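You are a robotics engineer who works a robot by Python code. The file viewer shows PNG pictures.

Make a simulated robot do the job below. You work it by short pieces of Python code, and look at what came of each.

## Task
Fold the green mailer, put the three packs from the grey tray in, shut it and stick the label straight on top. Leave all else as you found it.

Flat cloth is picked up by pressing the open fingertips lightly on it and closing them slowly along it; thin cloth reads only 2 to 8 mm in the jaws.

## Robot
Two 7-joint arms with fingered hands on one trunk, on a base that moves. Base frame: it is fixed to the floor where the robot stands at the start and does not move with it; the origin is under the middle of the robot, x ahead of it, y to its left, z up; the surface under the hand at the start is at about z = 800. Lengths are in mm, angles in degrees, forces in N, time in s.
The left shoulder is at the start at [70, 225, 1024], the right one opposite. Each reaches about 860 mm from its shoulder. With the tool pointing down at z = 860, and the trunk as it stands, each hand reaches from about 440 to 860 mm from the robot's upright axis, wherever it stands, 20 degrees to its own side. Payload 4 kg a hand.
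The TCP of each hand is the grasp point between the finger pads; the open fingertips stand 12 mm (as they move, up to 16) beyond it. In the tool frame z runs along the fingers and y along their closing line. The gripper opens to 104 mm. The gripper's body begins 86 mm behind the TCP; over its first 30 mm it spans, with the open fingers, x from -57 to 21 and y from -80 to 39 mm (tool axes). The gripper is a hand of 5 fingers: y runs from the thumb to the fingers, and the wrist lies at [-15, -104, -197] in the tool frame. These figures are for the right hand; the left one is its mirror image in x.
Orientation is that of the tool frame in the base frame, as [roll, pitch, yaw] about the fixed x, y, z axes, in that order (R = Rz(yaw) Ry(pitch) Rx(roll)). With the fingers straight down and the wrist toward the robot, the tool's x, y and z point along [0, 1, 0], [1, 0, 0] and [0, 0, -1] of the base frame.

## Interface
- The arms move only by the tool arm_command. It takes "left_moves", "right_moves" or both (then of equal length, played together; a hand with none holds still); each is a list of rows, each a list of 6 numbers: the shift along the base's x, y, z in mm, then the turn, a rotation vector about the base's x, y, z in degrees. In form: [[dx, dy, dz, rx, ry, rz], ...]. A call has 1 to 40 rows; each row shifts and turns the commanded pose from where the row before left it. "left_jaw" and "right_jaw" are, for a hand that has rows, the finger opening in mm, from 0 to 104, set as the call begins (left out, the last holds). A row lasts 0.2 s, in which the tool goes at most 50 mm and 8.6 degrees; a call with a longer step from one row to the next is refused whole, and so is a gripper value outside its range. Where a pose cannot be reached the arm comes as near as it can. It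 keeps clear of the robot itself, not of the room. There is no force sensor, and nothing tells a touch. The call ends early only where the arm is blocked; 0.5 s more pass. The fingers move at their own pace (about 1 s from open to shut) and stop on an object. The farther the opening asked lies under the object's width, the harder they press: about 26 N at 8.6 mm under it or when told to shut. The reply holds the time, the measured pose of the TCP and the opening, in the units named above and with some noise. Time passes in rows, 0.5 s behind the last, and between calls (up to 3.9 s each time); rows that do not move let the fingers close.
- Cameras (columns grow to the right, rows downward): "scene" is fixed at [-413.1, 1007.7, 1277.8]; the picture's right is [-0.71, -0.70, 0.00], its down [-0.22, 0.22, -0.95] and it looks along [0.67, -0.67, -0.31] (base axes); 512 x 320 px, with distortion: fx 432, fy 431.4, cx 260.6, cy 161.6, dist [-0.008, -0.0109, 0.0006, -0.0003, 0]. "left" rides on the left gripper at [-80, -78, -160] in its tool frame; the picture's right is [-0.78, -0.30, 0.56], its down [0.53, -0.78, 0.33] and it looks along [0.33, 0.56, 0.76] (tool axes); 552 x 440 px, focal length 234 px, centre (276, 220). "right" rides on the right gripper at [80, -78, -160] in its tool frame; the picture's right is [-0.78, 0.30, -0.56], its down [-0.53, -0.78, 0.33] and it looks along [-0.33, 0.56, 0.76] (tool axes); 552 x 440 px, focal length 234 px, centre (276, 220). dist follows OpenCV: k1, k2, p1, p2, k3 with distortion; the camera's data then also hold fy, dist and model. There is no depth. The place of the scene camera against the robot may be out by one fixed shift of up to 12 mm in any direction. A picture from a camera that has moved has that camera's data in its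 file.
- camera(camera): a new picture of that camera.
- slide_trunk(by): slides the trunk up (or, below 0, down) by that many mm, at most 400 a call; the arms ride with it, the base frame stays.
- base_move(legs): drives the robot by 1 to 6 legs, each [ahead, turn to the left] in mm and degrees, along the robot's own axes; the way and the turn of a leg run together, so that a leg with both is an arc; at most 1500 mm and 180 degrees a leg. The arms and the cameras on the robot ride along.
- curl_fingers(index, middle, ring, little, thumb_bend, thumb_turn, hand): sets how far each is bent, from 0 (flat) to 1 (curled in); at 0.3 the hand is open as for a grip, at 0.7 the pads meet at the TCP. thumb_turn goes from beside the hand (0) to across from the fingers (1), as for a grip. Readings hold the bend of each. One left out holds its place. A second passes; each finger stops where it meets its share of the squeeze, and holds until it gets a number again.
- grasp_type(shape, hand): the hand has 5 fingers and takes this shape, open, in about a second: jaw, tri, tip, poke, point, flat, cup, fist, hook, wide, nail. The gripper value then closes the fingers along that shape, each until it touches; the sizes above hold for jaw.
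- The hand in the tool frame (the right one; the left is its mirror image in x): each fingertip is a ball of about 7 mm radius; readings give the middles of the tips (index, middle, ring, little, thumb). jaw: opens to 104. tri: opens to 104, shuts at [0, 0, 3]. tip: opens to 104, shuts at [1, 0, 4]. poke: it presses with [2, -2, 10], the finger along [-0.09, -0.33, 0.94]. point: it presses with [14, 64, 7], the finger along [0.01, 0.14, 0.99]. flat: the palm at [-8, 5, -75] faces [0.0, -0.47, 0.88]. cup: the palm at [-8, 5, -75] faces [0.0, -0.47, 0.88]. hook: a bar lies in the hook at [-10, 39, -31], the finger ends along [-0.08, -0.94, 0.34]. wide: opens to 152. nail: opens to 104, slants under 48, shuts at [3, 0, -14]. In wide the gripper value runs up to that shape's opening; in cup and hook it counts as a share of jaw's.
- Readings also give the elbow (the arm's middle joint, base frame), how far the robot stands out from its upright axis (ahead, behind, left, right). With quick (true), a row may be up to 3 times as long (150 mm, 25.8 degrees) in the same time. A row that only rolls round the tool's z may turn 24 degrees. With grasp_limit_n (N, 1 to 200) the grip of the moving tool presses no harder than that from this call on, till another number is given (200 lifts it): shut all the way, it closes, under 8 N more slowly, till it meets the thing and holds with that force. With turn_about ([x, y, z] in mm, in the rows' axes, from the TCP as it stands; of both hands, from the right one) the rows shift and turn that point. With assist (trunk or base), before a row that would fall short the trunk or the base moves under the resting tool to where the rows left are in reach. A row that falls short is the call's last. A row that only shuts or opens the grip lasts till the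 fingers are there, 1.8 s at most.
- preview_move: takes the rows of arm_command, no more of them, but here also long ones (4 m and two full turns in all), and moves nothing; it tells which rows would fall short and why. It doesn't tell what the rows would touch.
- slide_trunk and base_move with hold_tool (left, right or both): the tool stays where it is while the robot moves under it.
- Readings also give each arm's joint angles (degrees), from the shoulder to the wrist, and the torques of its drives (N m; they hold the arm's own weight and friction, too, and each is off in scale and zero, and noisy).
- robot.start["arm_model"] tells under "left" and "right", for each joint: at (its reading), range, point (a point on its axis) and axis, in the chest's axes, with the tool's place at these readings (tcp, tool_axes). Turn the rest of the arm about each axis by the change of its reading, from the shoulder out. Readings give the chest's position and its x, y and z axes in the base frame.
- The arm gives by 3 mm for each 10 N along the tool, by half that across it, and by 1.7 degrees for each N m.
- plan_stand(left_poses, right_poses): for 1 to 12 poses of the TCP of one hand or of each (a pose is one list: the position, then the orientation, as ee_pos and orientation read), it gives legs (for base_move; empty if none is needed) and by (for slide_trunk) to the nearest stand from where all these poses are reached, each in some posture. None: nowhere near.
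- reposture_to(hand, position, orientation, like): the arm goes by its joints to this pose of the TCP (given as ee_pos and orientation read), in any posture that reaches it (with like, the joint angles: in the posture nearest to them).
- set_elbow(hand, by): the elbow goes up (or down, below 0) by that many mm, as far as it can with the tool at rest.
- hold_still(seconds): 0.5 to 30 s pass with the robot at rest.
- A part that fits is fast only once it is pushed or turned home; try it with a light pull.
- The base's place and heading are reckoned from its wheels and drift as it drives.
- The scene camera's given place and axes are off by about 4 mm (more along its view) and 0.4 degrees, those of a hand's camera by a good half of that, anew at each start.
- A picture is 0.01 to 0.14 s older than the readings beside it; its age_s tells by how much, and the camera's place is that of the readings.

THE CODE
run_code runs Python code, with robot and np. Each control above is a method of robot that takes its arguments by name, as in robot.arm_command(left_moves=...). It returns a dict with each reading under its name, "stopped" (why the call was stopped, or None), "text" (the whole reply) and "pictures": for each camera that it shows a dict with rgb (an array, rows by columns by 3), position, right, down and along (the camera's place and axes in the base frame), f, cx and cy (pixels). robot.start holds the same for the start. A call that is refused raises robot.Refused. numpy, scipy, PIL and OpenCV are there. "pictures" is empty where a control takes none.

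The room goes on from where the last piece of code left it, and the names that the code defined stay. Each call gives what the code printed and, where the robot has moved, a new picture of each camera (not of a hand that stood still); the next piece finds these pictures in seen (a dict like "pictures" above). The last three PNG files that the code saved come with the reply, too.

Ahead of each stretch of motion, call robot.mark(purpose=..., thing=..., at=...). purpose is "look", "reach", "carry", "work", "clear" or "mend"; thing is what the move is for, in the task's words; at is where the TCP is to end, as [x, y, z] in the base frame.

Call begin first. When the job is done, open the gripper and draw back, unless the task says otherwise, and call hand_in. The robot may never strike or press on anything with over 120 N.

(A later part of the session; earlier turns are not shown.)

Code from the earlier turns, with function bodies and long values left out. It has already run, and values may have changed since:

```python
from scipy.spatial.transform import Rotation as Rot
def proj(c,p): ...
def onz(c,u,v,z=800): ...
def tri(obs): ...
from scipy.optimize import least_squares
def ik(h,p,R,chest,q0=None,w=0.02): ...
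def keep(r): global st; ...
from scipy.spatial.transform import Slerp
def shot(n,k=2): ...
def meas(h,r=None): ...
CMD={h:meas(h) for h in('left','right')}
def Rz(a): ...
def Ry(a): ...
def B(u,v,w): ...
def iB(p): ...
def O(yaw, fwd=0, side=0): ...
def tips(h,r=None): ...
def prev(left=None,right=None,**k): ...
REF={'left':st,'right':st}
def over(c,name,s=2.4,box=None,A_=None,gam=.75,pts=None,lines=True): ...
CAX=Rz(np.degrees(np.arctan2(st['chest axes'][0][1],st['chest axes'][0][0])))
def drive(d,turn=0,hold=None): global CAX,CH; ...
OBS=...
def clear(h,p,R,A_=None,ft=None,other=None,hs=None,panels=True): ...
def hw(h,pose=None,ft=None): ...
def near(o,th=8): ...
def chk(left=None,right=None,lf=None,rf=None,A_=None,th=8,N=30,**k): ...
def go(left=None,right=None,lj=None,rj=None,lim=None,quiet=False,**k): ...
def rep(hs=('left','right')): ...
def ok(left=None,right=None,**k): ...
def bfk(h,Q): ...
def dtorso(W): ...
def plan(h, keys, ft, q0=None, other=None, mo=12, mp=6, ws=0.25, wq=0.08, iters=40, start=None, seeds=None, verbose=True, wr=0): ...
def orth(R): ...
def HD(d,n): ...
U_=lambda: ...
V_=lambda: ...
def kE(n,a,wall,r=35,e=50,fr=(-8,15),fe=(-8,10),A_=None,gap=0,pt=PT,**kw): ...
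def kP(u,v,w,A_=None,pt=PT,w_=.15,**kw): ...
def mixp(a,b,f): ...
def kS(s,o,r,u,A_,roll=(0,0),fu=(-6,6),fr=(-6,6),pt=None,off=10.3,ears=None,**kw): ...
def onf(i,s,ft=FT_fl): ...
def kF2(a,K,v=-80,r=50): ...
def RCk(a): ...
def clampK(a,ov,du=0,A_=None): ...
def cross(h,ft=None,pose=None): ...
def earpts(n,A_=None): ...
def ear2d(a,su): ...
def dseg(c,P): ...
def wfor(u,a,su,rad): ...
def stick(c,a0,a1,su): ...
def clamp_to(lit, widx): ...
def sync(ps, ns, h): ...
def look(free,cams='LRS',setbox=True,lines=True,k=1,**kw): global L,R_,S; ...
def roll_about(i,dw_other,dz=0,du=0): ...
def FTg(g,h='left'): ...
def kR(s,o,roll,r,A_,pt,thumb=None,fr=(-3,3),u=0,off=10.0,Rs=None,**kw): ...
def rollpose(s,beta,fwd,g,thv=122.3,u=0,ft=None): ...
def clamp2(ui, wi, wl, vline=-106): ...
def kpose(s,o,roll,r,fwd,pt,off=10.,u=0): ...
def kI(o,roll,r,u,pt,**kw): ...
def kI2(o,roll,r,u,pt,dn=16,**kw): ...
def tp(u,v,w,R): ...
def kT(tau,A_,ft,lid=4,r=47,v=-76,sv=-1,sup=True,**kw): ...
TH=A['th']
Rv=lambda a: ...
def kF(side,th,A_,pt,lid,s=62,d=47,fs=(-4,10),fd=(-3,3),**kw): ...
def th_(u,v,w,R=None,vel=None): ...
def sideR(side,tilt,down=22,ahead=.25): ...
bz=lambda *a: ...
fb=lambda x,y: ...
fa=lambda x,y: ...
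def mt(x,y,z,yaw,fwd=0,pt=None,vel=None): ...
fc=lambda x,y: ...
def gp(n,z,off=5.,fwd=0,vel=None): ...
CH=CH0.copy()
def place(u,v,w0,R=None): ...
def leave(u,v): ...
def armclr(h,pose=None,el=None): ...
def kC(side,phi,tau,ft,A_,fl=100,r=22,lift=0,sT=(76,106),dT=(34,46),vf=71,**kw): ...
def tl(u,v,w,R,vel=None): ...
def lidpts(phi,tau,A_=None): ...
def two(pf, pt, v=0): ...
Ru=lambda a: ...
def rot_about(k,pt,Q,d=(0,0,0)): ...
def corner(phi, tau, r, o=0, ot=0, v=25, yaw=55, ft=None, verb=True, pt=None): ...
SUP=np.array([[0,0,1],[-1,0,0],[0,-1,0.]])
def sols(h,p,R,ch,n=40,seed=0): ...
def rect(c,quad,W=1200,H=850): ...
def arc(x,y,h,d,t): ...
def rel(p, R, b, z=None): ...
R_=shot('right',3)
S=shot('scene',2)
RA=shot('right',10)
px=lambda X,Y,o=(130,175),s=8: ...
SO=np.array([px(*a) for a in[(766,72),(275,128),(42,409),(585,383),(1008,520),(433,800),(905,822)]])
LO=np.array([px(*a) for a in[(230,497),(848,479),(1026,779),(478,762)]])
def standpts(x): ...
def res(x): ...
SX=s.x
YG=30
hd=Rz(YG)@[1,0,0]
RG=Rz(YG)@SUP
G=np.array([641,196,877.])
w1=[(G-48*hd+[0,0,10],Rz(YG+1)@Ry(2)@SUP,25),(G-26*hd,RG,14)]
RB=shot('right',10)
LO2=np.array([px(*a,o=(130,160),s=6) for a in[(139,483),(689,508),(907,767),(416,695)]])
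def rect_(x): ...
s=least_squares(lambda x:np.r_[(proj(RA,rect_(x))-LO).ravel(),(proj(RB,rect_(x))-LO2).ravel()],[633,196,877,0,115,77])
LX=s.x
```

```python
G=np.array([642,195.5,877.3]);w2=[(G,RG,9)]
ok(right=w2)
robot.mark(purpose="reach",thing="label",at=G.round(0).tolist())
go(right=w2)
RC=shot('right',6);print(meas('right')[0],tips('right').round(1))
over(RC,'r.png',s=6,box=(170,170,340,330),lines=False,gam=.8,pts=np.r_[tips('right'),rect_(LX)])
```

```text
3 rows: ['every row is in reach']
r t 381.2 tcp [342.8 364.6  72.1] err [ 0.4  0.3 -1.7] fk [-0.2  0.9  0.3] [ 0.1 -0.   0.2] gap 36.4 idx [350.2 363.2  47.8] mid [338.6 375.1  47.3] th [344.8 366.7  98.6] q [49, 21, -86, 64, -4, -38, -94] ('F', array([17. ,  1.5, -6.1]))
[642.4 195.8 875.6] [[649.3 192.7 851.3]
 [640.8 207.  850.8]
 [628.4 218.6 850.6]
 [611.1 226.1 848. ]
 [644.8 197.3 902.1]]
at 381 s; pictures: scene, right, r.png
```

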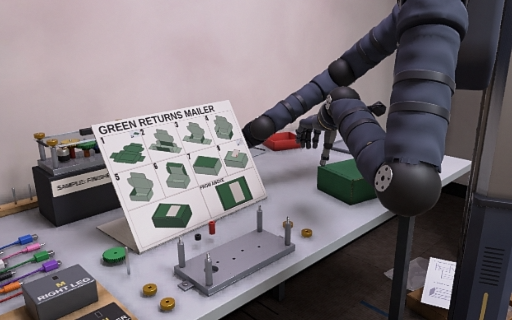

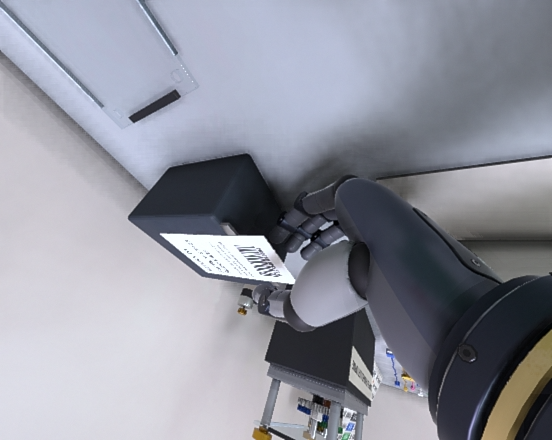

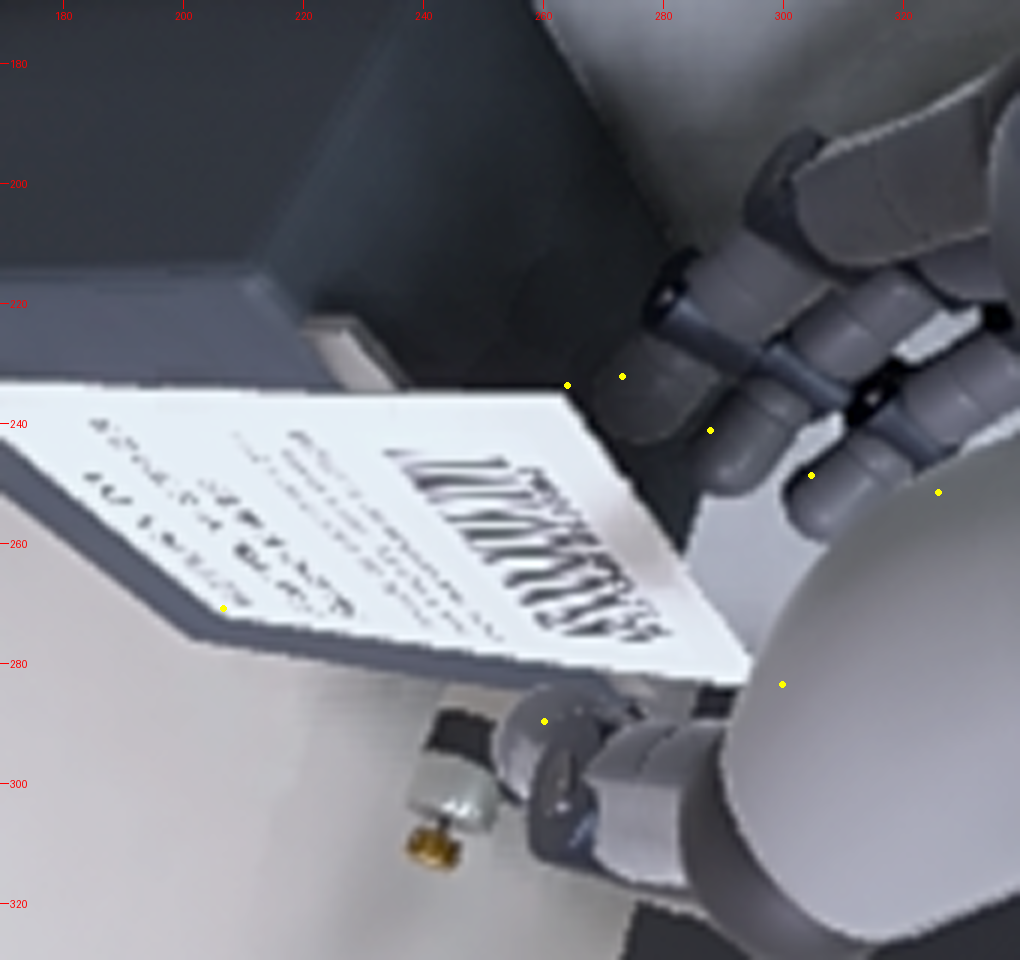

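```python
robot.mark(purpose="reach",thing="label",at=G.round(0).tolist())
r=keep(robot.arm_command(right_moves=[[0]*6],right_jaw=0,grasp_limit_n=16));rep(['right']);print(st['right_fingertips'])
RD=shot('right',6)
over(RD,'r.png',s=6,box=(140,180,340,320),lines=False,gam=.8,pts=rect_(LX))
```

```text
r t 383.6 tcp [343.2 364.3  72.1] err [ 0.7 -0.1 -1.7] fk [-0.4  0.9 -0.2] [ 0.1 -0.  -0. ] gap 0.1 idx [349.6 362.6  67. ] mid [338.2 375.1  67.9] th [345.  365.4  78.3] q [49, 21, -86, 64, -4, -38, -94] ('F', array([14. ,  2.4, -6.1]))
[[5.7, 5.1, 3.4], [-11.2, 4.2, 3.8], [-26.5, 0.0, 0.2], [-41.4, 1.5, -11.7], [0.5, -6.2, 2.1]]
at 384 s; pictures: scene, right, r.png
```

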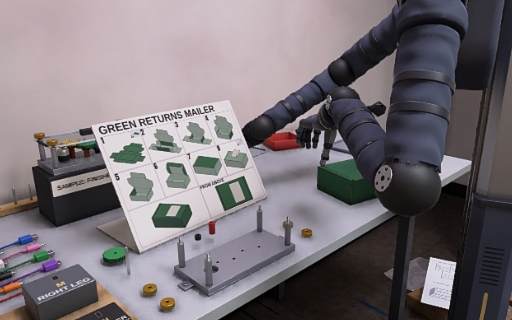

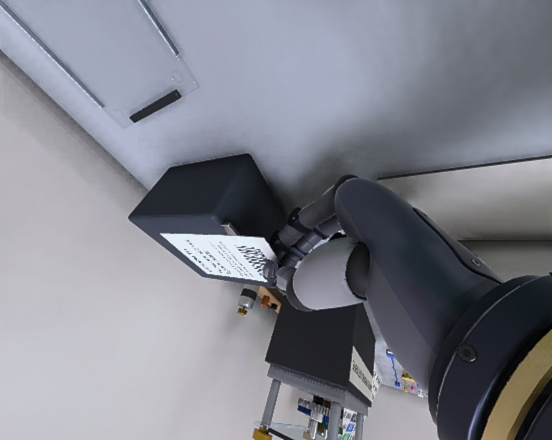

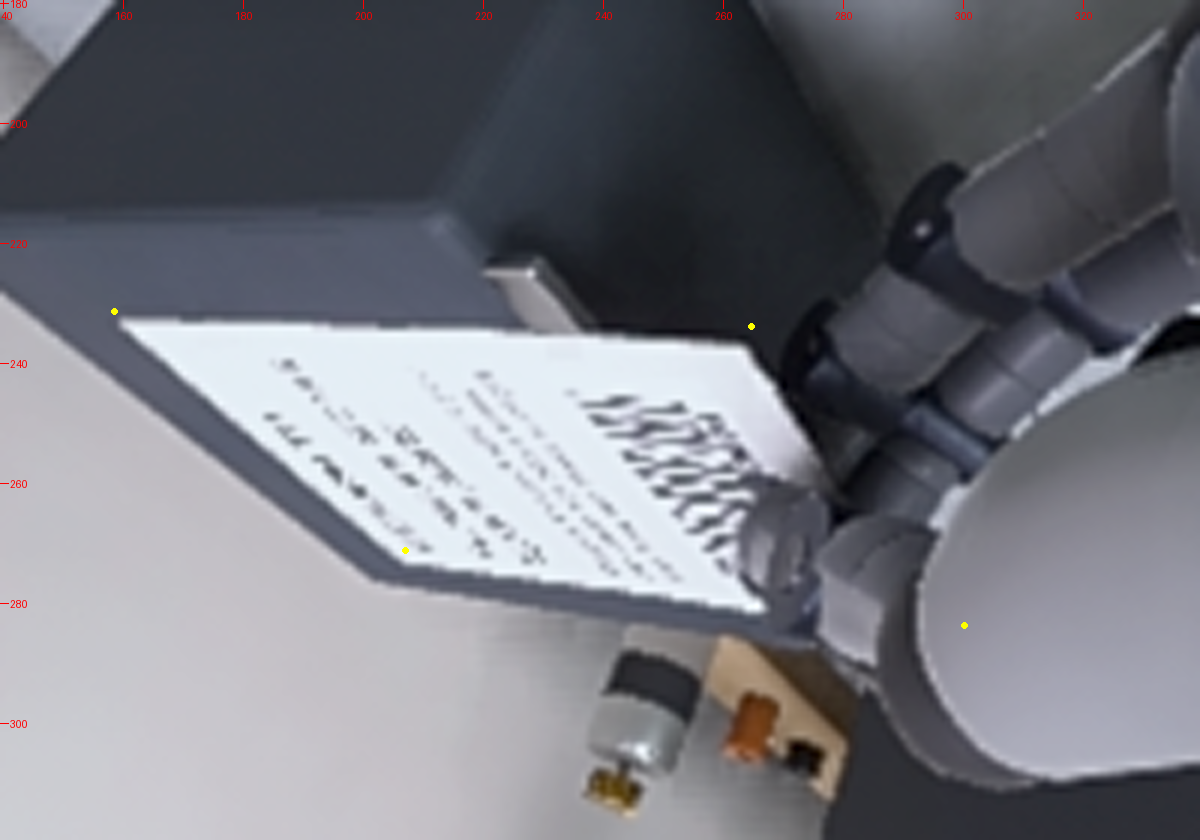

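```python
REF['right']=st
w3=[(G+[-5,0,8],RG,4.7),(G+[-16,-2,26],RG,7)]
chk(right=w3,th=20);ok(right=w3)
robot.mark(purpose="carry",thing="label",at=B(-44,-19.5,111).round(0).tolist())
go(right=w3)
print(st['right_fingertips'])
RE=shot('right',6)
over(RE,'r.png',s=5,box=(110,150,340,330),lines=False,gam=.8)
```

```text
chk right {'stand': (11.8, 'idx3', 0.0)}
6 rows: ['every row is in reach']
r t 385.8 tcp [325.7 359.2  98. ] err [-1.5  1.1 -1.8] fk [-2.7  1.3 -0.9] [ 0.1 -0.   0.1] gap 0.1 idx [331.5 358.3  92.4] mid [322.  369.6  94.8] th [327.5 360.3 104.2] q [50, 24, -86, 74, -2, -44, -95] ('F', array([ 5.2, -0.1, -1.2]))
[[4.7, 5.6, 3.5], [-10.0, 3.2, 4.5], [-26.5, 0.0, 0.2], [-41.4, 1.5, -11.7], [0.5, -6.2, 2.1]]
at 386 s; pictures: scene, right, r.png
```

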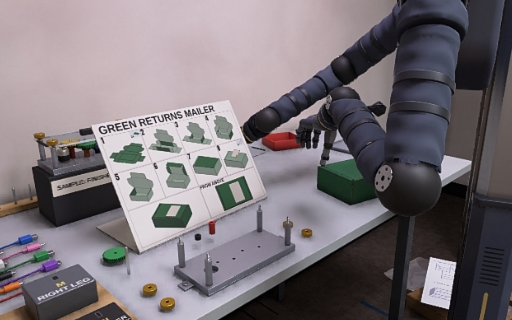

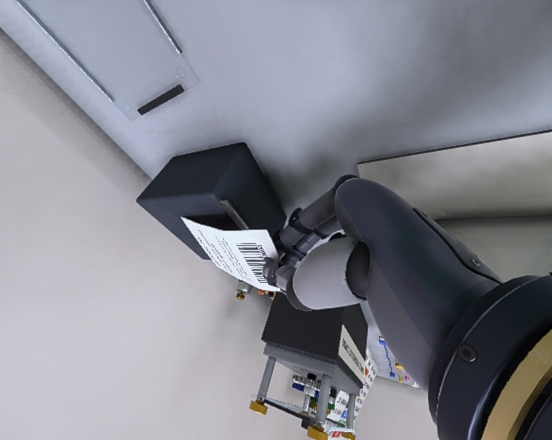

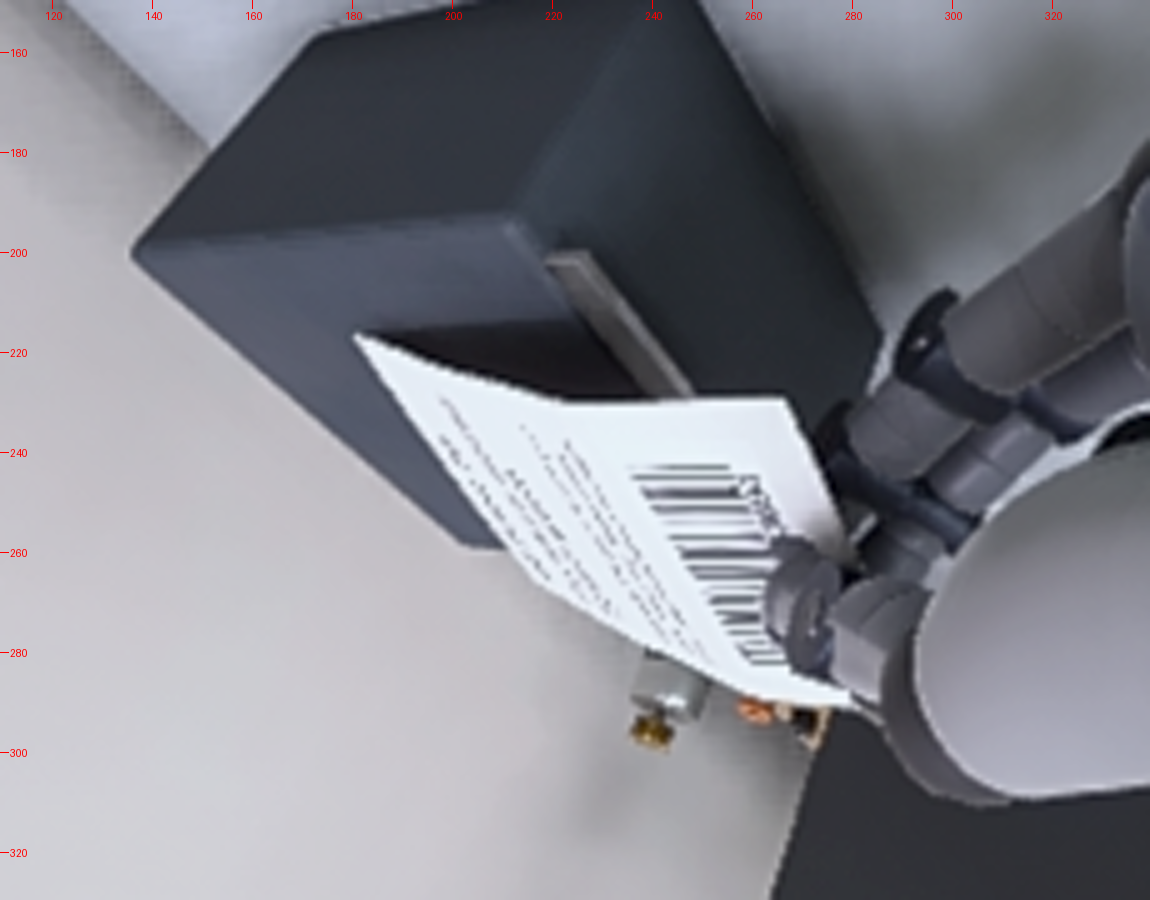

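```python
b1=st['robot x, y, heading'];DB=(-185,-b1[2]);b2=arc(*b1,*DB);print(b2)
CAR=(np.array([500,100,975.]),Rz(40)@Ry(12)@SUP)
w4=[(G+[-45,-14,62],Rz(32)@Ry(2)@SUP,22),(*CAR,35)]
chk(right=w4,th=40);r=prev(right=w4)
for f in np.linspace(0,1,6):
    b=arc(*b1,DB[0]*f,DB[1]*f);Q=Rz(b[2]-b1[2]);T_=lambda p:Q@(p-[b1[0],b1[1],0])+[b[0],b[1],0]
    print(round(f,1),T_(CAR[0]).round(),near(clear('right',T_(CAR[0]),Q@CAR[1]),50),'| L',T_(CMD['left'][0]).round(),near(clear('left',T_(CMD['left'][0]),Q@CMD['left'][1]),55),T_(np.array(st['left_elbow'])).round())
for pit,h_ in((25,34),(35,30),(45,28)):
    Rp=Rz(TH)@Ry(pit)@Rz(30)@SUP;p=B(-40,-19.5,73+h_)
    p_,R__=rel(p,Rp,b2);q,e,el=ik('right',p_,R__,np.zeros(3),[22,46,-71,125,10,-58,-116])
    print(pit,h_,q.round(),round(e,1),near(clear('right',p,Rp,ft=FTg(0,'right')),30),near(clear('right',p,Rp,ft=FTg(10,'right')),30))
```

```text
(np.float64(-225.77718935265273), np.float64(-20.41664646701649), 0.0)
 chk right {'stand': (35.4, 'idx3', 0.0), 'card': (21.1, 'wrist', 0.03)}
6 rows: ['every row is in reach']
0.0 [500. 100. 975.] {'card': (49.0, 'lit3')} | L [233. 138. 958.] {} [-141.  406. 1048.]
0.2 [471.  38. 975.] {} | L [208.  99. 958.] {} [-142.  399. 1048.]
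0.4 [436. -20. 975.] {} | L [180.  63. 958.] {} [-143.  392. 1048.]
0.6 [397. -76. 975.] {} | L [149.  29. 958.] {} [-144.  385. 1048.]
0.8 [ 353. -128.  975.] {} | L [115.  -2. 958.] {} [-147.  378. 1048.]
1.0 [ 304. -176.  975.] {} | L [ 78. -30. 958.] {} [-149.  371. 1048.]
25 34 [  22.   39.  -71.  124.   10.  -68. -112.] 0.0 {'F': (8.2, 'mid2'), 'lid': (8.1, 'mid2'), 'tuck': (8.6, 'mid2')} {'F': (5.4, 'mid2'), 'lid': (5.3, 'mid2'), 'tuck': (5.7, 'mid2')}
35 30 [  26.   40.  -69.  122.   26.  -68. -114.] 0.0 {'F': (10.4, 'mid2'), 'lid': (9.9, 'mid2'), 'tuck': (10.4, 'mid2')} {'F': (7.3, 'mid2'), 'lid': (6.4, 'mid2'), 'tuck': (7.2, 'mid2')}
45 28 [  30.   40.  -67.  119.   42.  -69. -118.] 0.0 {'F': (13.5, 'mid2'), 'lid': (11.9, 'idx3'), 'tuck': (13.3, 'mid2')} {'F': (10.0, 'mid2'), 'lid': (7.5, 'idx3'), 'tuck': (9.6, 'mid2')}
at 386 s; pictures: scene
```

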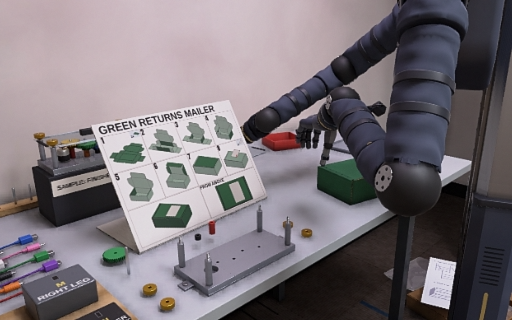

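```python
CAR=(np.array([500,95,985.]),Rz(40)@Ry(12)@SUP)
w4=[(G+[-45,-16,66],Rz(32)@Ry(2)@SUP,20),(*CAR,32)]
ok(right=w4)
robot.mark(purpose="carry",thing="label",at=B(-44,-19.5,111).round(0).tolist())
go(right=w4);print(st['right_fingertips'])
RE=shot('right',6);L=shot('left',2)
over(RE,'r.png',s=5,box=(110,130,340,330),lines=False,gam=.8);over(L,'l.png',s=2,lines=False)
```

```text
7 rows: ['every row is in reach']
r t 387.8 tcp [227.  233.5 180.7] err [-1.1  0.7 -0.8] fk [-1.   0.1 -0.3] [-0.2 -0.1  0.1] gap 0.1 idx [232.1 232.5 174.5] mid [219.6 242.3 176.3] th [229.4 235.9 186.3] q [55, 51, -90, 120, 17, -60, -108] ('F', array([-0.1, -2.6, -0.3]))
[[4.7, 5.6, 3.5], [-11.2, 3.7, 3.6], [-26.5, 0.0, 0.2], [-41.4, 1.5, -11.7], [0.5, -6.2, 2.1]]
at 388 s; pictures: scene, right, r.png, l.png
```

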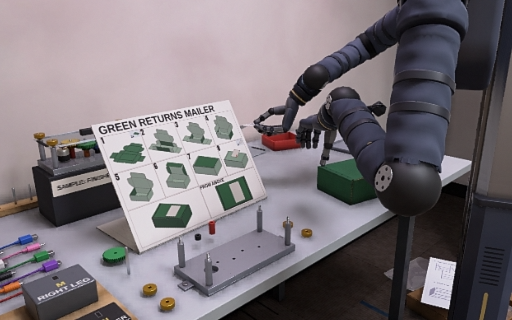

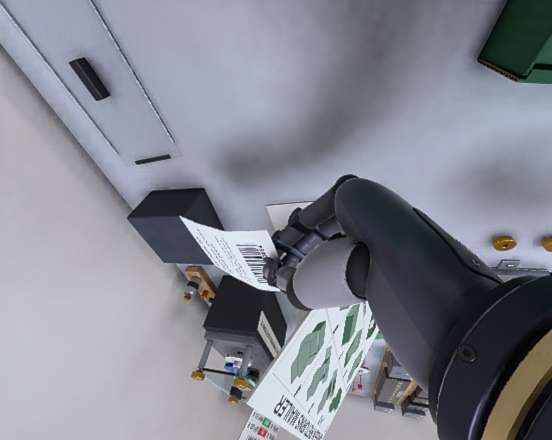

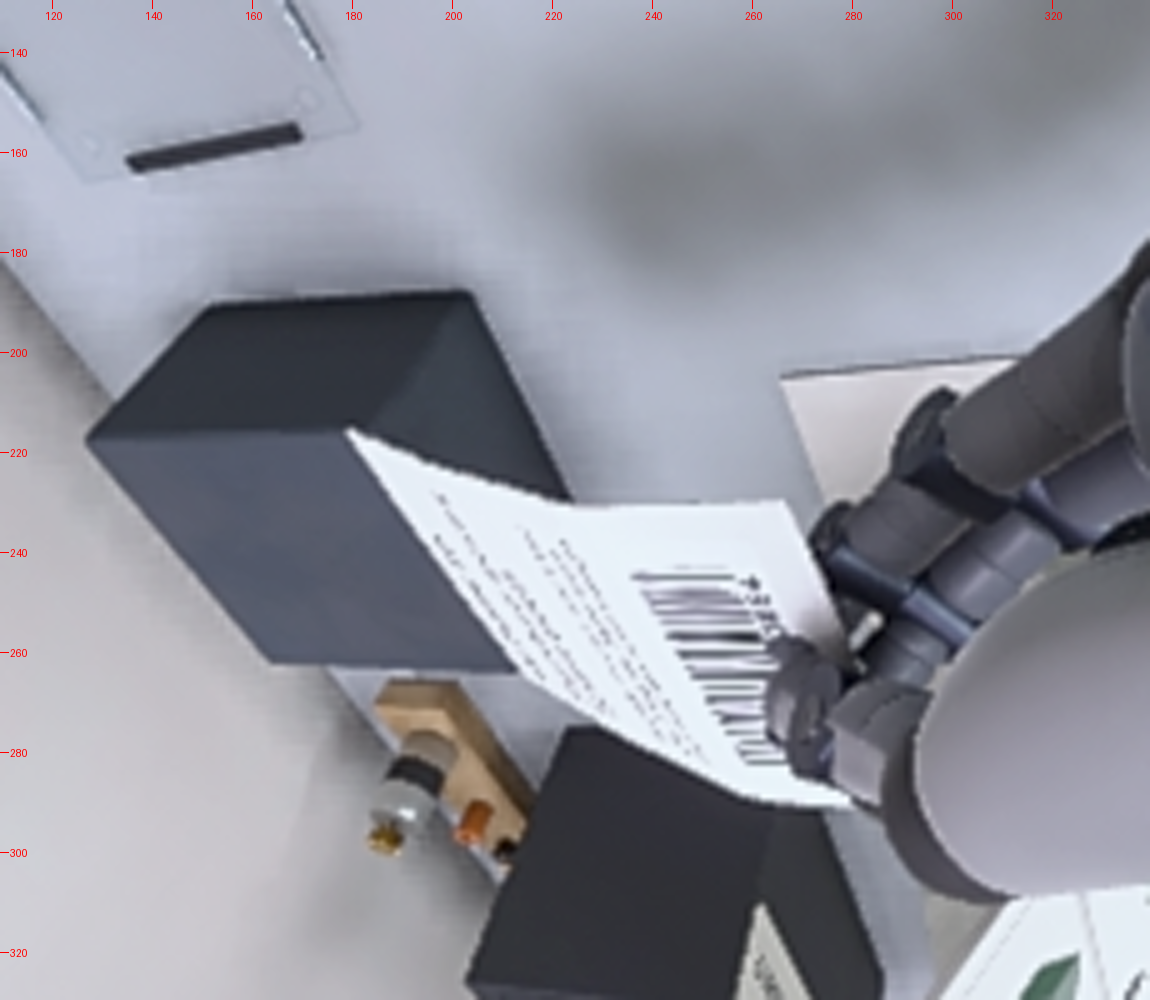

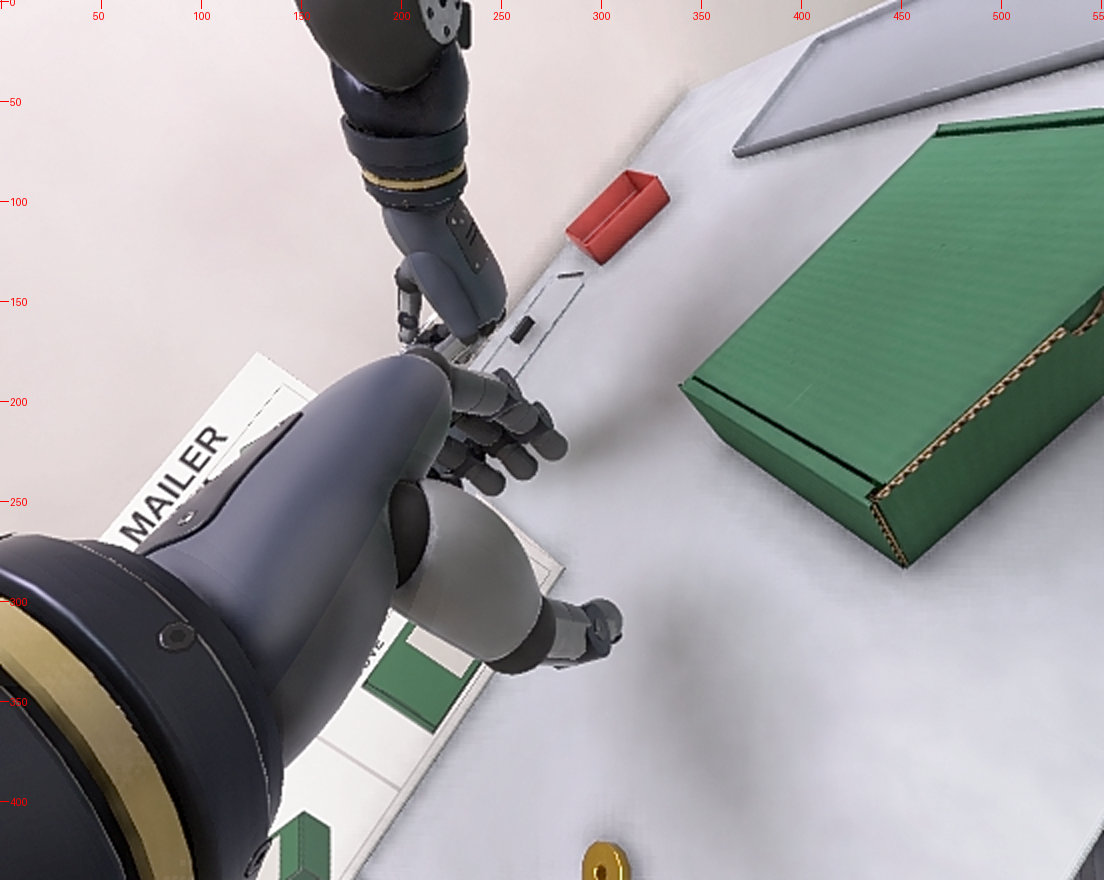

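```python
PE=meas('right')
robot.mark(purpose="carry",thing="label",at=B(-44,-19.5,111).round(0).tolist())
drive(*DB);rep();print(st['right_fingertips'])
look('x y th',k=4,rngs=(12,8,5,3))
RF=R_;PF=meas('right')
over(RF,'t.png',s=8,box=(165,200,295,300),lines=False,gam=1)
```

```text
drive None [-224.5, -17.8, -1.0] [-223.3, -20.8, 1330.7]
l t 389.6 tcp [-148.1    8.1  154.3] err [-0.1  0.1  0.4] fk [ 0.1 -0.1 -0.4] [0. 0. 0.] gap 61.1 idx [-125.   -21.9  161.4] mid [-112.6   -8.9  162.1] th [-174.2   33.1  140. ] q [-1, 33, -51, 135, 12, -52, 8] ('F', array([-11.6,   6.1,   3.3]))
r t 389.6 tcp [102.1 -88.7 179.4] err [ 0.3 -0.  -0.1] fk [-0.3  0.   0.1] [0. 0. 0.] gap 0.1 idx [106.3 -91.8 173.2] mid [ 99.4 -77.5 175. ] th [105.3 -87.6 185. ] q [55, 51, -90, 120, 17, -60, -108] ('F', array([-0.3, -2.2, -0.9]))
[[4.7, 5.6, 3.5], [-11.2, 3.7, 3.6], [-26.5, 0.0, 0.2], [-41.4, 1.5, -11.7], [0.5, -6.2, 2.1]]
fit {'x': (222.4, 0.1), 'y': (-77.5, 0.1), 'th': (-14.0, 0.1)} [182, 130, 219] med 0.53
at 390 s; pictures: scene, right, left, r.png, s.png, t.png
```

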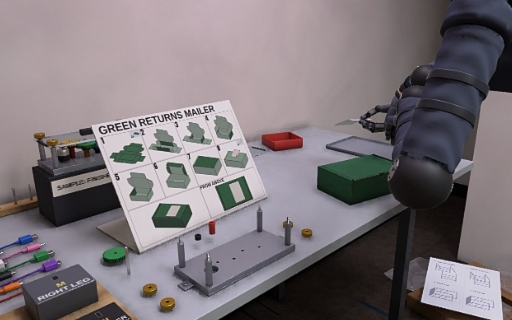

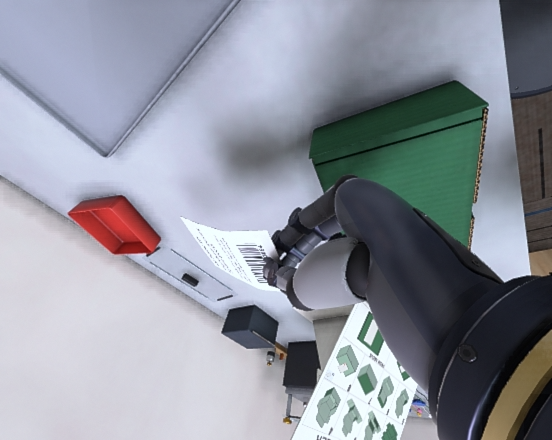

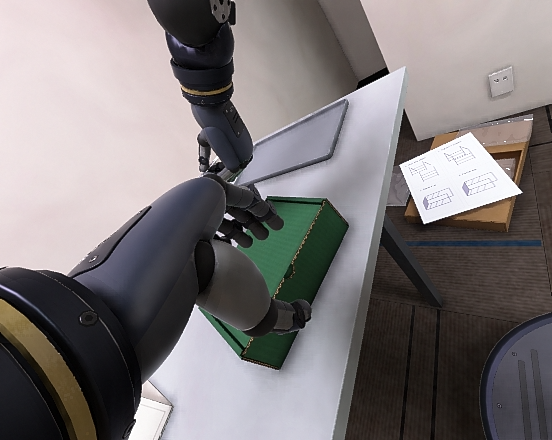

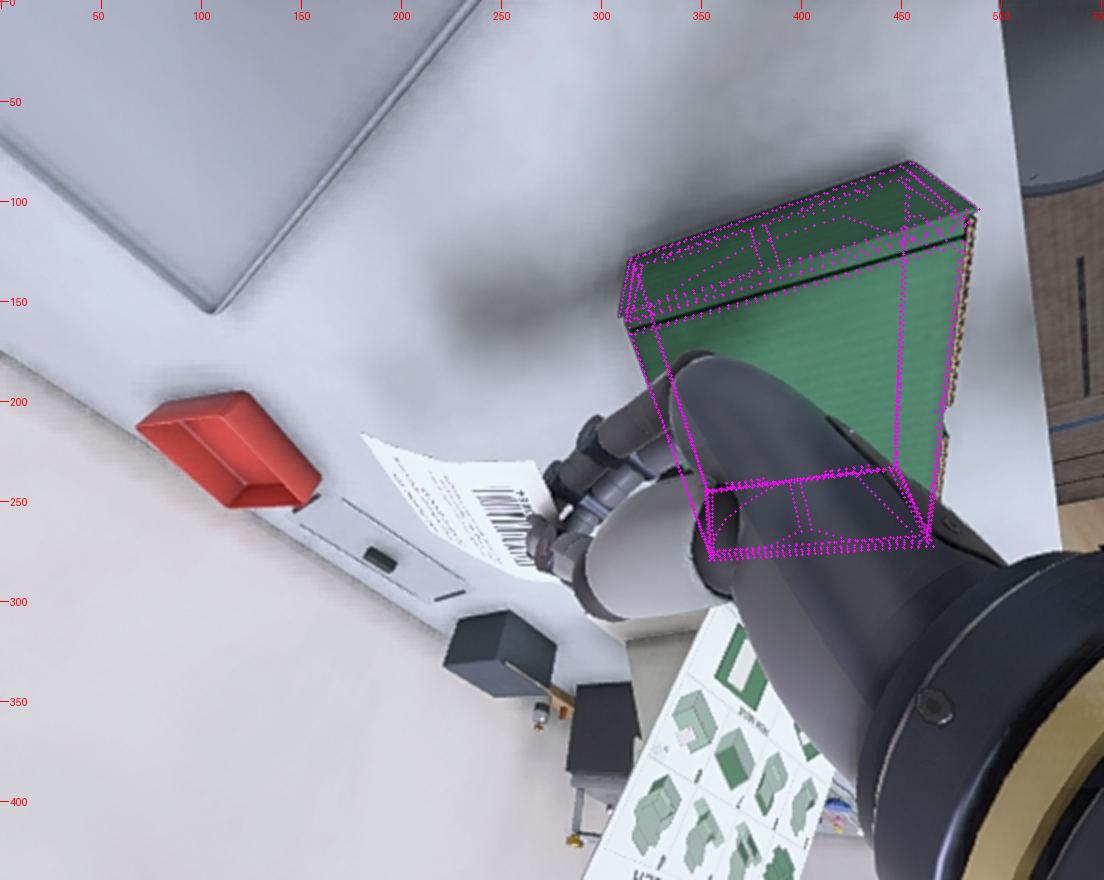

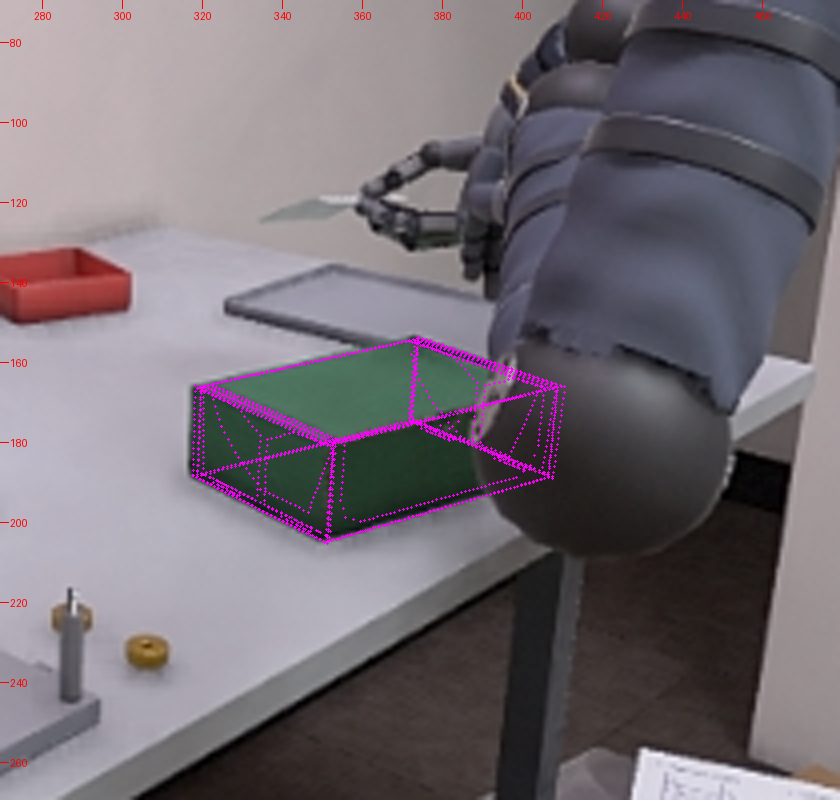

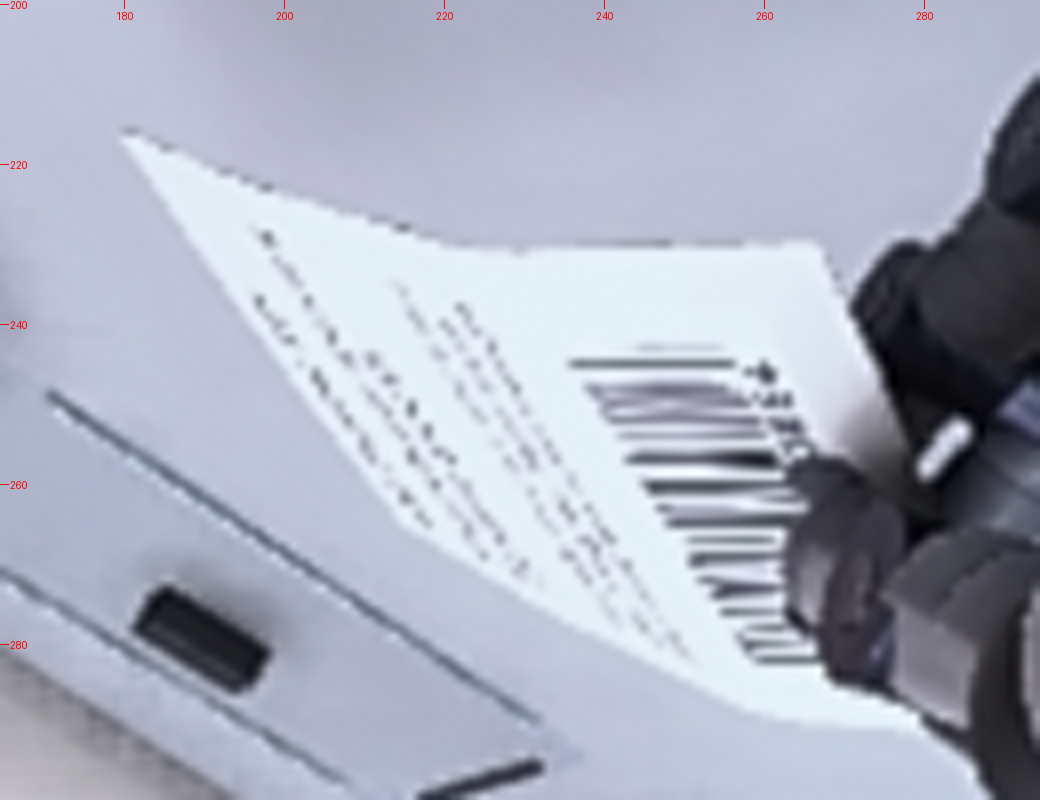

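```python
LL,LW=114.5,76.
def lab(x,n=3):
    # x: near-edge centre (tool), rotvec deg (about nominal), hinge angles; returns (n+1,2,3) tool-frame points [right,left]
    R0=RG.T@Rot.from_rotvec(np.radians(x[3:6])).as_matrix();p=np.zeros(3);a=0;P=[p]
    for i in range(n):
        p=p+LL/n*np.array([np.cos(np.radians(a)),0,-np.sin(np.radians(a))]);P.append(p)
        if i<n-1:a+=x[6+i]
    P=np.array(P);return np.stack([P-[0,LW/2,0],P+[0,LW/2,0]],1)@R0.T+x[:3],R0
def W_(q,pose):return q@pose[1].T+pose[0]
f8=lambda X,Y:px(X,Y,(165,200),8)
obs={(0,0):f8(818,243),(1,0):f8(462,250),(2,0):f8(262,192),(3,0):f8(119,133),(3,1):f8(400,527),(1,1):f8(760,717)}
def res(x):
    q,R0=lab(x);uv=proj(RF,W_(q,PF));r=[(uv[k]-v)*(0.4 if k==(2,0) else 1) for k,v in obs.items()]
    e=uv[0,1]-uv[1,1];e/=np.linalg.norm(e);d=f8(900,731)-uv[1,1];n=R0[:,2]
    return np.r_[np.concatenate(r),e[0]*d[1]-e[1]*d[0],((np.array([1,-.5,1])-x[:3])@n)/1.5,(x[:3]-X0[:3])/4]
X0=np.r_[RG.T@(np.array([631.2,196,877.7])-[642.5,195.8,876.5]),0,0,0,20,5]
s=least_squares(res,X0);XL=s.x;print(X0.round(1),XL.round(1),s.fun.round(1))
print(np.sqrt(np.diag(np.linalg.inv(s.jac.T@s.jac))).round(1))
q=W_(lab(XL)[0],PF).reshape(-1,3);print(iB(q).round(1))
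Sk=shot('scene',8);over(Sk,'s.png',s=14,box=(325,100,385,140),lines=False,pts=q,gam=1)
over(RF,'t.png',s=8,box=(165,200,305,300),lines=False,gam=1,pts=q)
```

```text
[-5.8 -1.2 -9.7  0.   0.   0.  20.   5. ] [-5.9 -1.1 -7.2 10.5 -4.2 -0.7 18.4  4.1] [-0.6 -0.5  1.2  0.6  0.   0.  -0.5 -0.3  0.4  0.1 -0.4  0.1  0.2 -0.7 -0.   0.   0.6]
[0.7 1.  1.6 0.7 1.7 0.5 4.2 6.9]
[[  92.2 -123.7  179.2]
 [  97.1  -48.1  184.6]
 [ 130.1 -125.9  175.2]
 [ 135.   -50.2  180.5]
 [ 164.8 -127.   159.3]
 [ 169.7  -51.3  164.7]
 [ 198.4 -127.8  141.1]
 [ 203.2  -52.2  146.5]]
at 390 s; pictures: s.png, t.png
```

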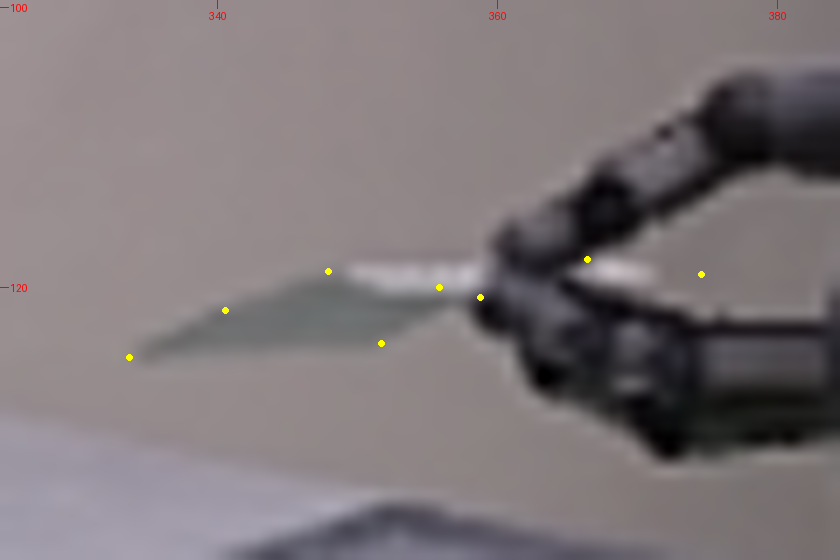

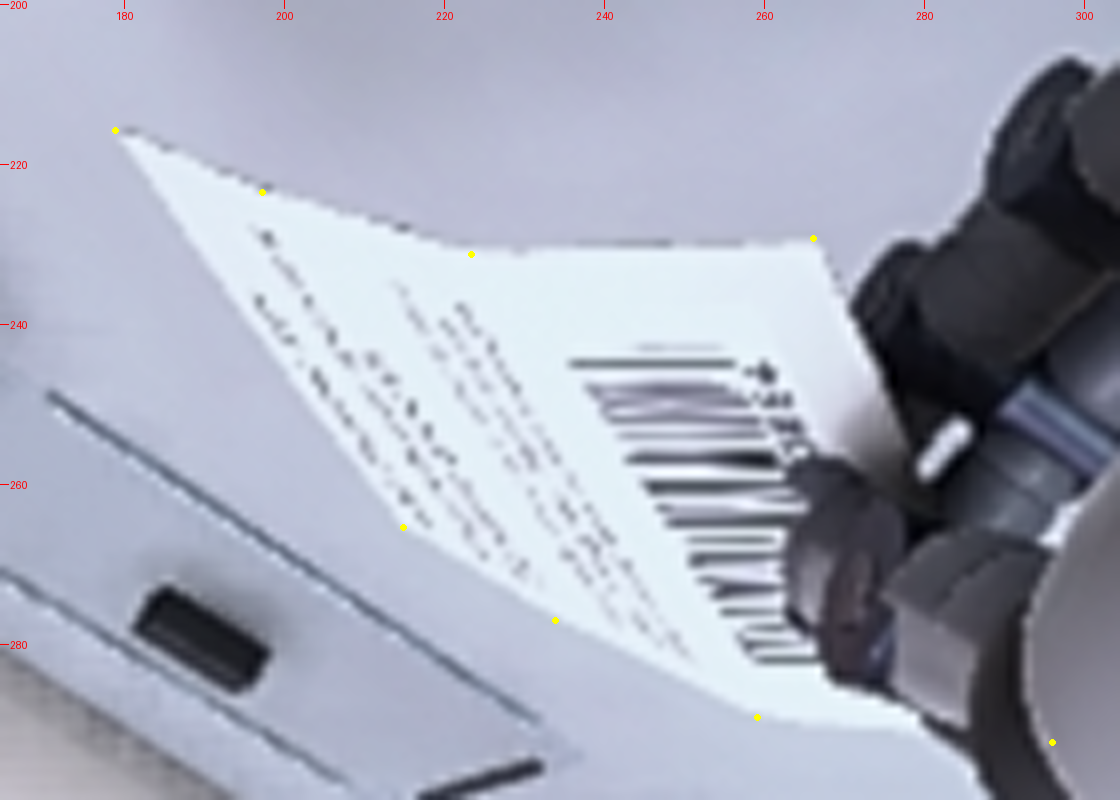

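```python
from scipy.optimize import minimize
WL=73.;UF=56.5;VL=-19.5;SEG=LL/3;KH=.098
def shape(t0,hn=None,flat=False):
    # segment angles (deg down); hn = height of the near edge over the lid
    s_=lambda a:np.sin(np.radians(a))
    if flat:return np.array([t0,np.degrees(np.arcsin(hn/SEG-s_(t0))),0.])
    En=lambda a:.5*KH*np.radians(1)*((a[0]-t0)**2+(a[1]-a[0])**2)-1.5*s_(a[0])-.5*s_(a[1])
    cons=[] if hn is None else [dict(type='ineq',fun=lambda a:hn-SEG*(s_(t0)+s_(a[0])+s_(a[1]))),dict(type='ineq',fun=lambda a:hn-SEG*(s_(t0)+s_(a[0])))]
    return np.r_[t0,minimize(lambda a:100*En(a),[t0+5,t0+5],constraints=cons,method='SLSQP',options=dict(ftol=1e-9)).x]
def lpose(t0,hn,uf=None,flat=False,verb=True,dv=0,dyaw=0):
    a=shape(t0,hn,flat);un=(UF if uf is None else uf)-SEG*np.cos(np.radians(a)).sum();R0=lab(XL)[1]
    R=Rz(TH+dyaw)@Ry(t0)@R0.T;p=B(un,VL+dv,WL+hn)-R@XL[:3]
    if verb:print(f't0 {t0} hn {hn} angles',a.round(0),'far h',round(hn-SEG*np.sin(np.radians(a)).sum(),1),'tcp',iB(p).round(1),near(clear('right',p,R,ft=FTg(0,'right')),14),'open',near(clear('right',p,R,ft=FTg(10,'right')),4))
    return p,R
for t0,hn in((14,75),(14,53),(20,46),(26,41),(30,38),(34,38)):lpose(t0,hn)
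for t0,hn in((26,41),(30,38),(34,38),(34,35)):lpose(t0,hn,flat=True)
PP=lpose(30,38,flat=True)
ftL=FTg(30,'left');ftL[:,2]=[4.3,4.2,0,-12,2.9]
for yaw,fw in((-90,0),(-70,0),(-110,0)):
    R=O(yaw,fw);p=B(38,VL,WL+7+4)
    q,e,el=ik('left',CAX.T@(p-CH),CAX.T@R,np.zeros(3),st['left_joint angles'])
    print(yaw,q.round(),round(e,1),el.round(),near(clear('left',p,R,ft=ftL,other=hw('right',PP),panels=False),90))
```

```text
t0 14 hn 75 angles [14. 31. 35.] far h 23.9 tcp [-35.8 -21.2 144.4] {} open {}
t0 14 hn 53 angles [14. 31. 35.] far h 1.9 tcp [-35.8 -21.2 122.4] {'F': (13.6, 'lit3'), 'lid': (12.2, 'lit3'), 'tuck': (12.3, 'lit3')} open {}
t0 20 hn 46 angles [20. 26. 25.] far h 0.0 tcp [-40.2 -21.2 114.5] {} open {}
t0 26 hn 41 angles [26. 22. 15.] far h -0.0 tcp [-42.5 -21.2 108.7] {'F': (13.7, 'mid2'), 'lid': (13.3, 'mid2'), 'tuck': (13.8, 'mid2')} open {}
t0 30 hn 38 angles [30. 20.  9.] far h 0.0 tcp [-43.  -21.2 105.2] {'F': (12.2, 'mid2'), 'lid': (11.4, 'mid2'), 'tuck': (12.1, 'mid2')} open {}
t0 34 hn 38 angles [34. 19.  6.] far h -0.0 tcp [-42.4 -21.2 104.7] {'F': (13.6, 'mid2'), 'lid': (12.5, 'mid2'), 'tuck': (13.4, 'mid2')} open {}
t0 26 hn 41 angles [26. 39.  0.] far h 0.0 tcp [-37.9 -21.2 108.7] {'F': (13.6, 'mid2'), 'lid': (13.2, 'mid2'), 'tuck': (13.6, 'mid2')} open {}
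t0 30 hn 38 angles [30. 30.  0.] far h 0.0 tcp [-40.7 -21.2 105.2] {'F': (12.3, 'mid2'), 'lid': (11.4, 'mid2'), 'tuck': (12.3, 'mid2')} open {}
t0 34 hn 38 angles [34. 26.  0.] far h 0.0 tcp [-40.9 -21.2 104.7] {'F': (13.7, 'mid2'), 'lid': (12.5, 'mid2'), 'tuck': (13.5, 'mid2')} open {}
t0 34 hn 35 angles [34. 21.  0.] far h 0.0 tcp [-42.2 -21.2 101.7] {'F': (10.6, 'mid2'), 'lid': (9.5, 'mid2'), 'tuck': (10.5, 'mid2')} open {}
t0 30 hn 38 angles [30. 30.  0.] far h 0.0 tcp [-40.7 -21.2 105.2] {'F': (12.3, 'mid2'), 'lid': (11.4, 'mid2'), 'tuck': (12.3, 'mid2')} open {}
-90 [  64.  -23.  -88.   16.   88. -101. -152.] 12.7 [ 336.   78. -129.] {'table': (74.9, 'idx3'), 'hand': (10.1, 'mid1')}
-70 [  62.  -23.  -67.   11.   75.  -99. -140.] 3.5 [ 336.   79. -132.] {'table': (74.9, 'idx3'), 'hand': (18.6, 'idx1')}
-110 [  63.  -23.  -89.   22.   79. -104. -165.] 16.9 [ 334.   78. -132.] {'table': (74.9, 'idx3'), 'hand': (6.0, 'ring1')}
at 390 s; pictures: none, as the robot has not moved
```

```python
PP=lpose(32,35,flat=True)
for yaw,fw in((0,0),(15,0),(30,0),(-15,0)):
    R=O(yaw,fw);p=B(38,VL,WL+7+4)
    q,e,el=ik('left',CAX.T@(p-CH),CAX.T@R,np.zeros(3),st['left_joint angles'])
    print(yaw,q.round(),round(e,1),(CAX@el+CH).round(),near(clear('left',p,R,ft=ftL,other=hw('right',PP),panels=False),90),near(clear('left',B(-30,VL,WL+11),R,ft=ftL,other=hw('right',(PP[0]+bz(-45,-10,20),PP[1])),panels=False),60))
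```

```text
t0 32 hn 35 angles [32. 23.  0.] far h 0.0 tcp [-42.3 -21.2 102. ] {'F': (9.9, 'mid2'), 'lid': (9.0, 'mid2'), 'tuck': (9.8, 'mid2')} open {}
0 [ 37.   2. -46.  69.  60. -77. -63.] 0.0 [  60.  196. 1075.] {'table': (74.9, 'idx3'), 'hand': (53.8, 'idx1')} {'hand': (25.6, 'palm')}
15 [ 34.   6. -49.  77.  55. -69. -45.] 0.0 [  48.  218. 1066.] {'table': (74.9, 'idx3'), 'hand': (52.1, 'th1')} {'hand': (30.7, 'palm')}
30 [ 32.   9. -52.  84.  45. -64. -26.] 0.0 [  37.  233. 1060.] {'table': (74.9, 'idx3'), 'hand': (27.3, 'cam')} {'hand': (28.7, 'th1')}
-15 [ 40.  -2. -44.  60.  62. -86. -80.] 0.0 [  74.  171. 1089.] {'table': (74.9, 'idx3'), 'hand': (44.7, 'idx1')} {'hand': (18.3, 'idx1')}
at 390 s; pictures: none, as the robot has not moved
```

```python
RLp=O(10,0);PRE=lpose(14,75)
pl,Rl=CMD['left'];pr,Rr=CMD['right']
mR=lambda a,b,f:Slerp([0,1],Rot.from_matrix(np.array([a,b])))(f).as_matrix()
lw=sync([(B(-105,62,165),mR(Rl,RLp,.25)),(B(-30,78,168),mR(Rl,RLp,.6)),(B(48,30,145),RLp)],[2,2.5,3.5],'left')
rw=sync([(B(55,-75,176),mR(Rr,PRE[1],.3)),(B(-10,-42,164),mR(Rr,PRE[1],.75)),PRE],[2.5,3,2.5],'right')
chk(left=lw,right=rw,lf=ftL,th=30);ok(left=lw,right=rw)
robot.mark(purpose="carry",thing="label",at=PP[0].round(0).tolist())
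go(left=lw,right=rw,lj=30,hold=1);print(st['right_fingertips'],st['left_fingertips'])
look('x y th',k=5,rngs=(6,4,3))
q=W_(lab(XL)[0],meas('right')).reshape(-1,3);print(iB(q).round(1))
over(L,'l.png',s=2,lines=True,pts=q);over(R_,'r.png',s=2,lines=True,pts=q);over(S,'s.png',s=8,box=(305,115,425,215),lines=False,pts=q)
```

```text
t0 14 hn 75 angles [14. 31. 35.] far h 23.9 tcp [-35.8 -21.2 144.4] {} open {}
 chk left {}
 chk right {}
8 rows: ['every row is in reach']
l t 391.9 tcp [ 45.7  30.4 144.9] err [-2.2  0.9 -0.1] fk [-1.   0.7 -2.6] [-0.  -0.3 -0.3] gap 27.8 idx [ 43.5   7.3 141.3] mid [ 61.   10.9 141.4] th [ 41.4  52.6 141.8] q [49, 18, -62, 82, 75, -67, -45] ('F', array([-1.2,  3.4,  5.8]))
r t 391.9 tcp [-37.9 -22.4 146.7] err [-2.4 -0.7  2.3] fk [-0.7  0.2  1.4] [-0.3 -0.2  0.1] gap 0.1 idx [-34.4 -25.7 140.2] mid [-42.  -12.2 143.4] th [-34.1 -20.7 151.7] q [48, 36, -96, 128, 12, -80, -101] ('F', array([-3.1, -1. , -0.2]))
[[4.7, 5.6, 3.5], [-10.8, 2.4, 3.0], [-26.5, 0.0, 0.2], [-41.4, 1.5, -11.7], [0.5, -6.2, 2.1]] [[-6.1, 22.4, 3.6], [11.8, 21.8, 3.6], [27.6, 23.3, 0.4], [42.9, 24.9, -12.3], [-0.5, -22.6, 3.1]]
fit {'x': (222.7, 0.1), 'y': (-77.6, 0.1), 'th': (-13.7, 0.1)} [135, 107, 285] med 0.49
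[[-47.  -58.5 150.4]
 [-46.7  17.5 150.1]
 [-10.  -58.7 141.3]
 [ -9.6  17.3 141.1]
 [ 22.4 -58.9 121. ]
 [ 22.7  17.1 120.7]
 [ 53.1 -59.1  98.4]
 [ 53.5  16.9  98.2]]
at 392 s; pictures: scene, right, left, l.png, r.png, s.png
```

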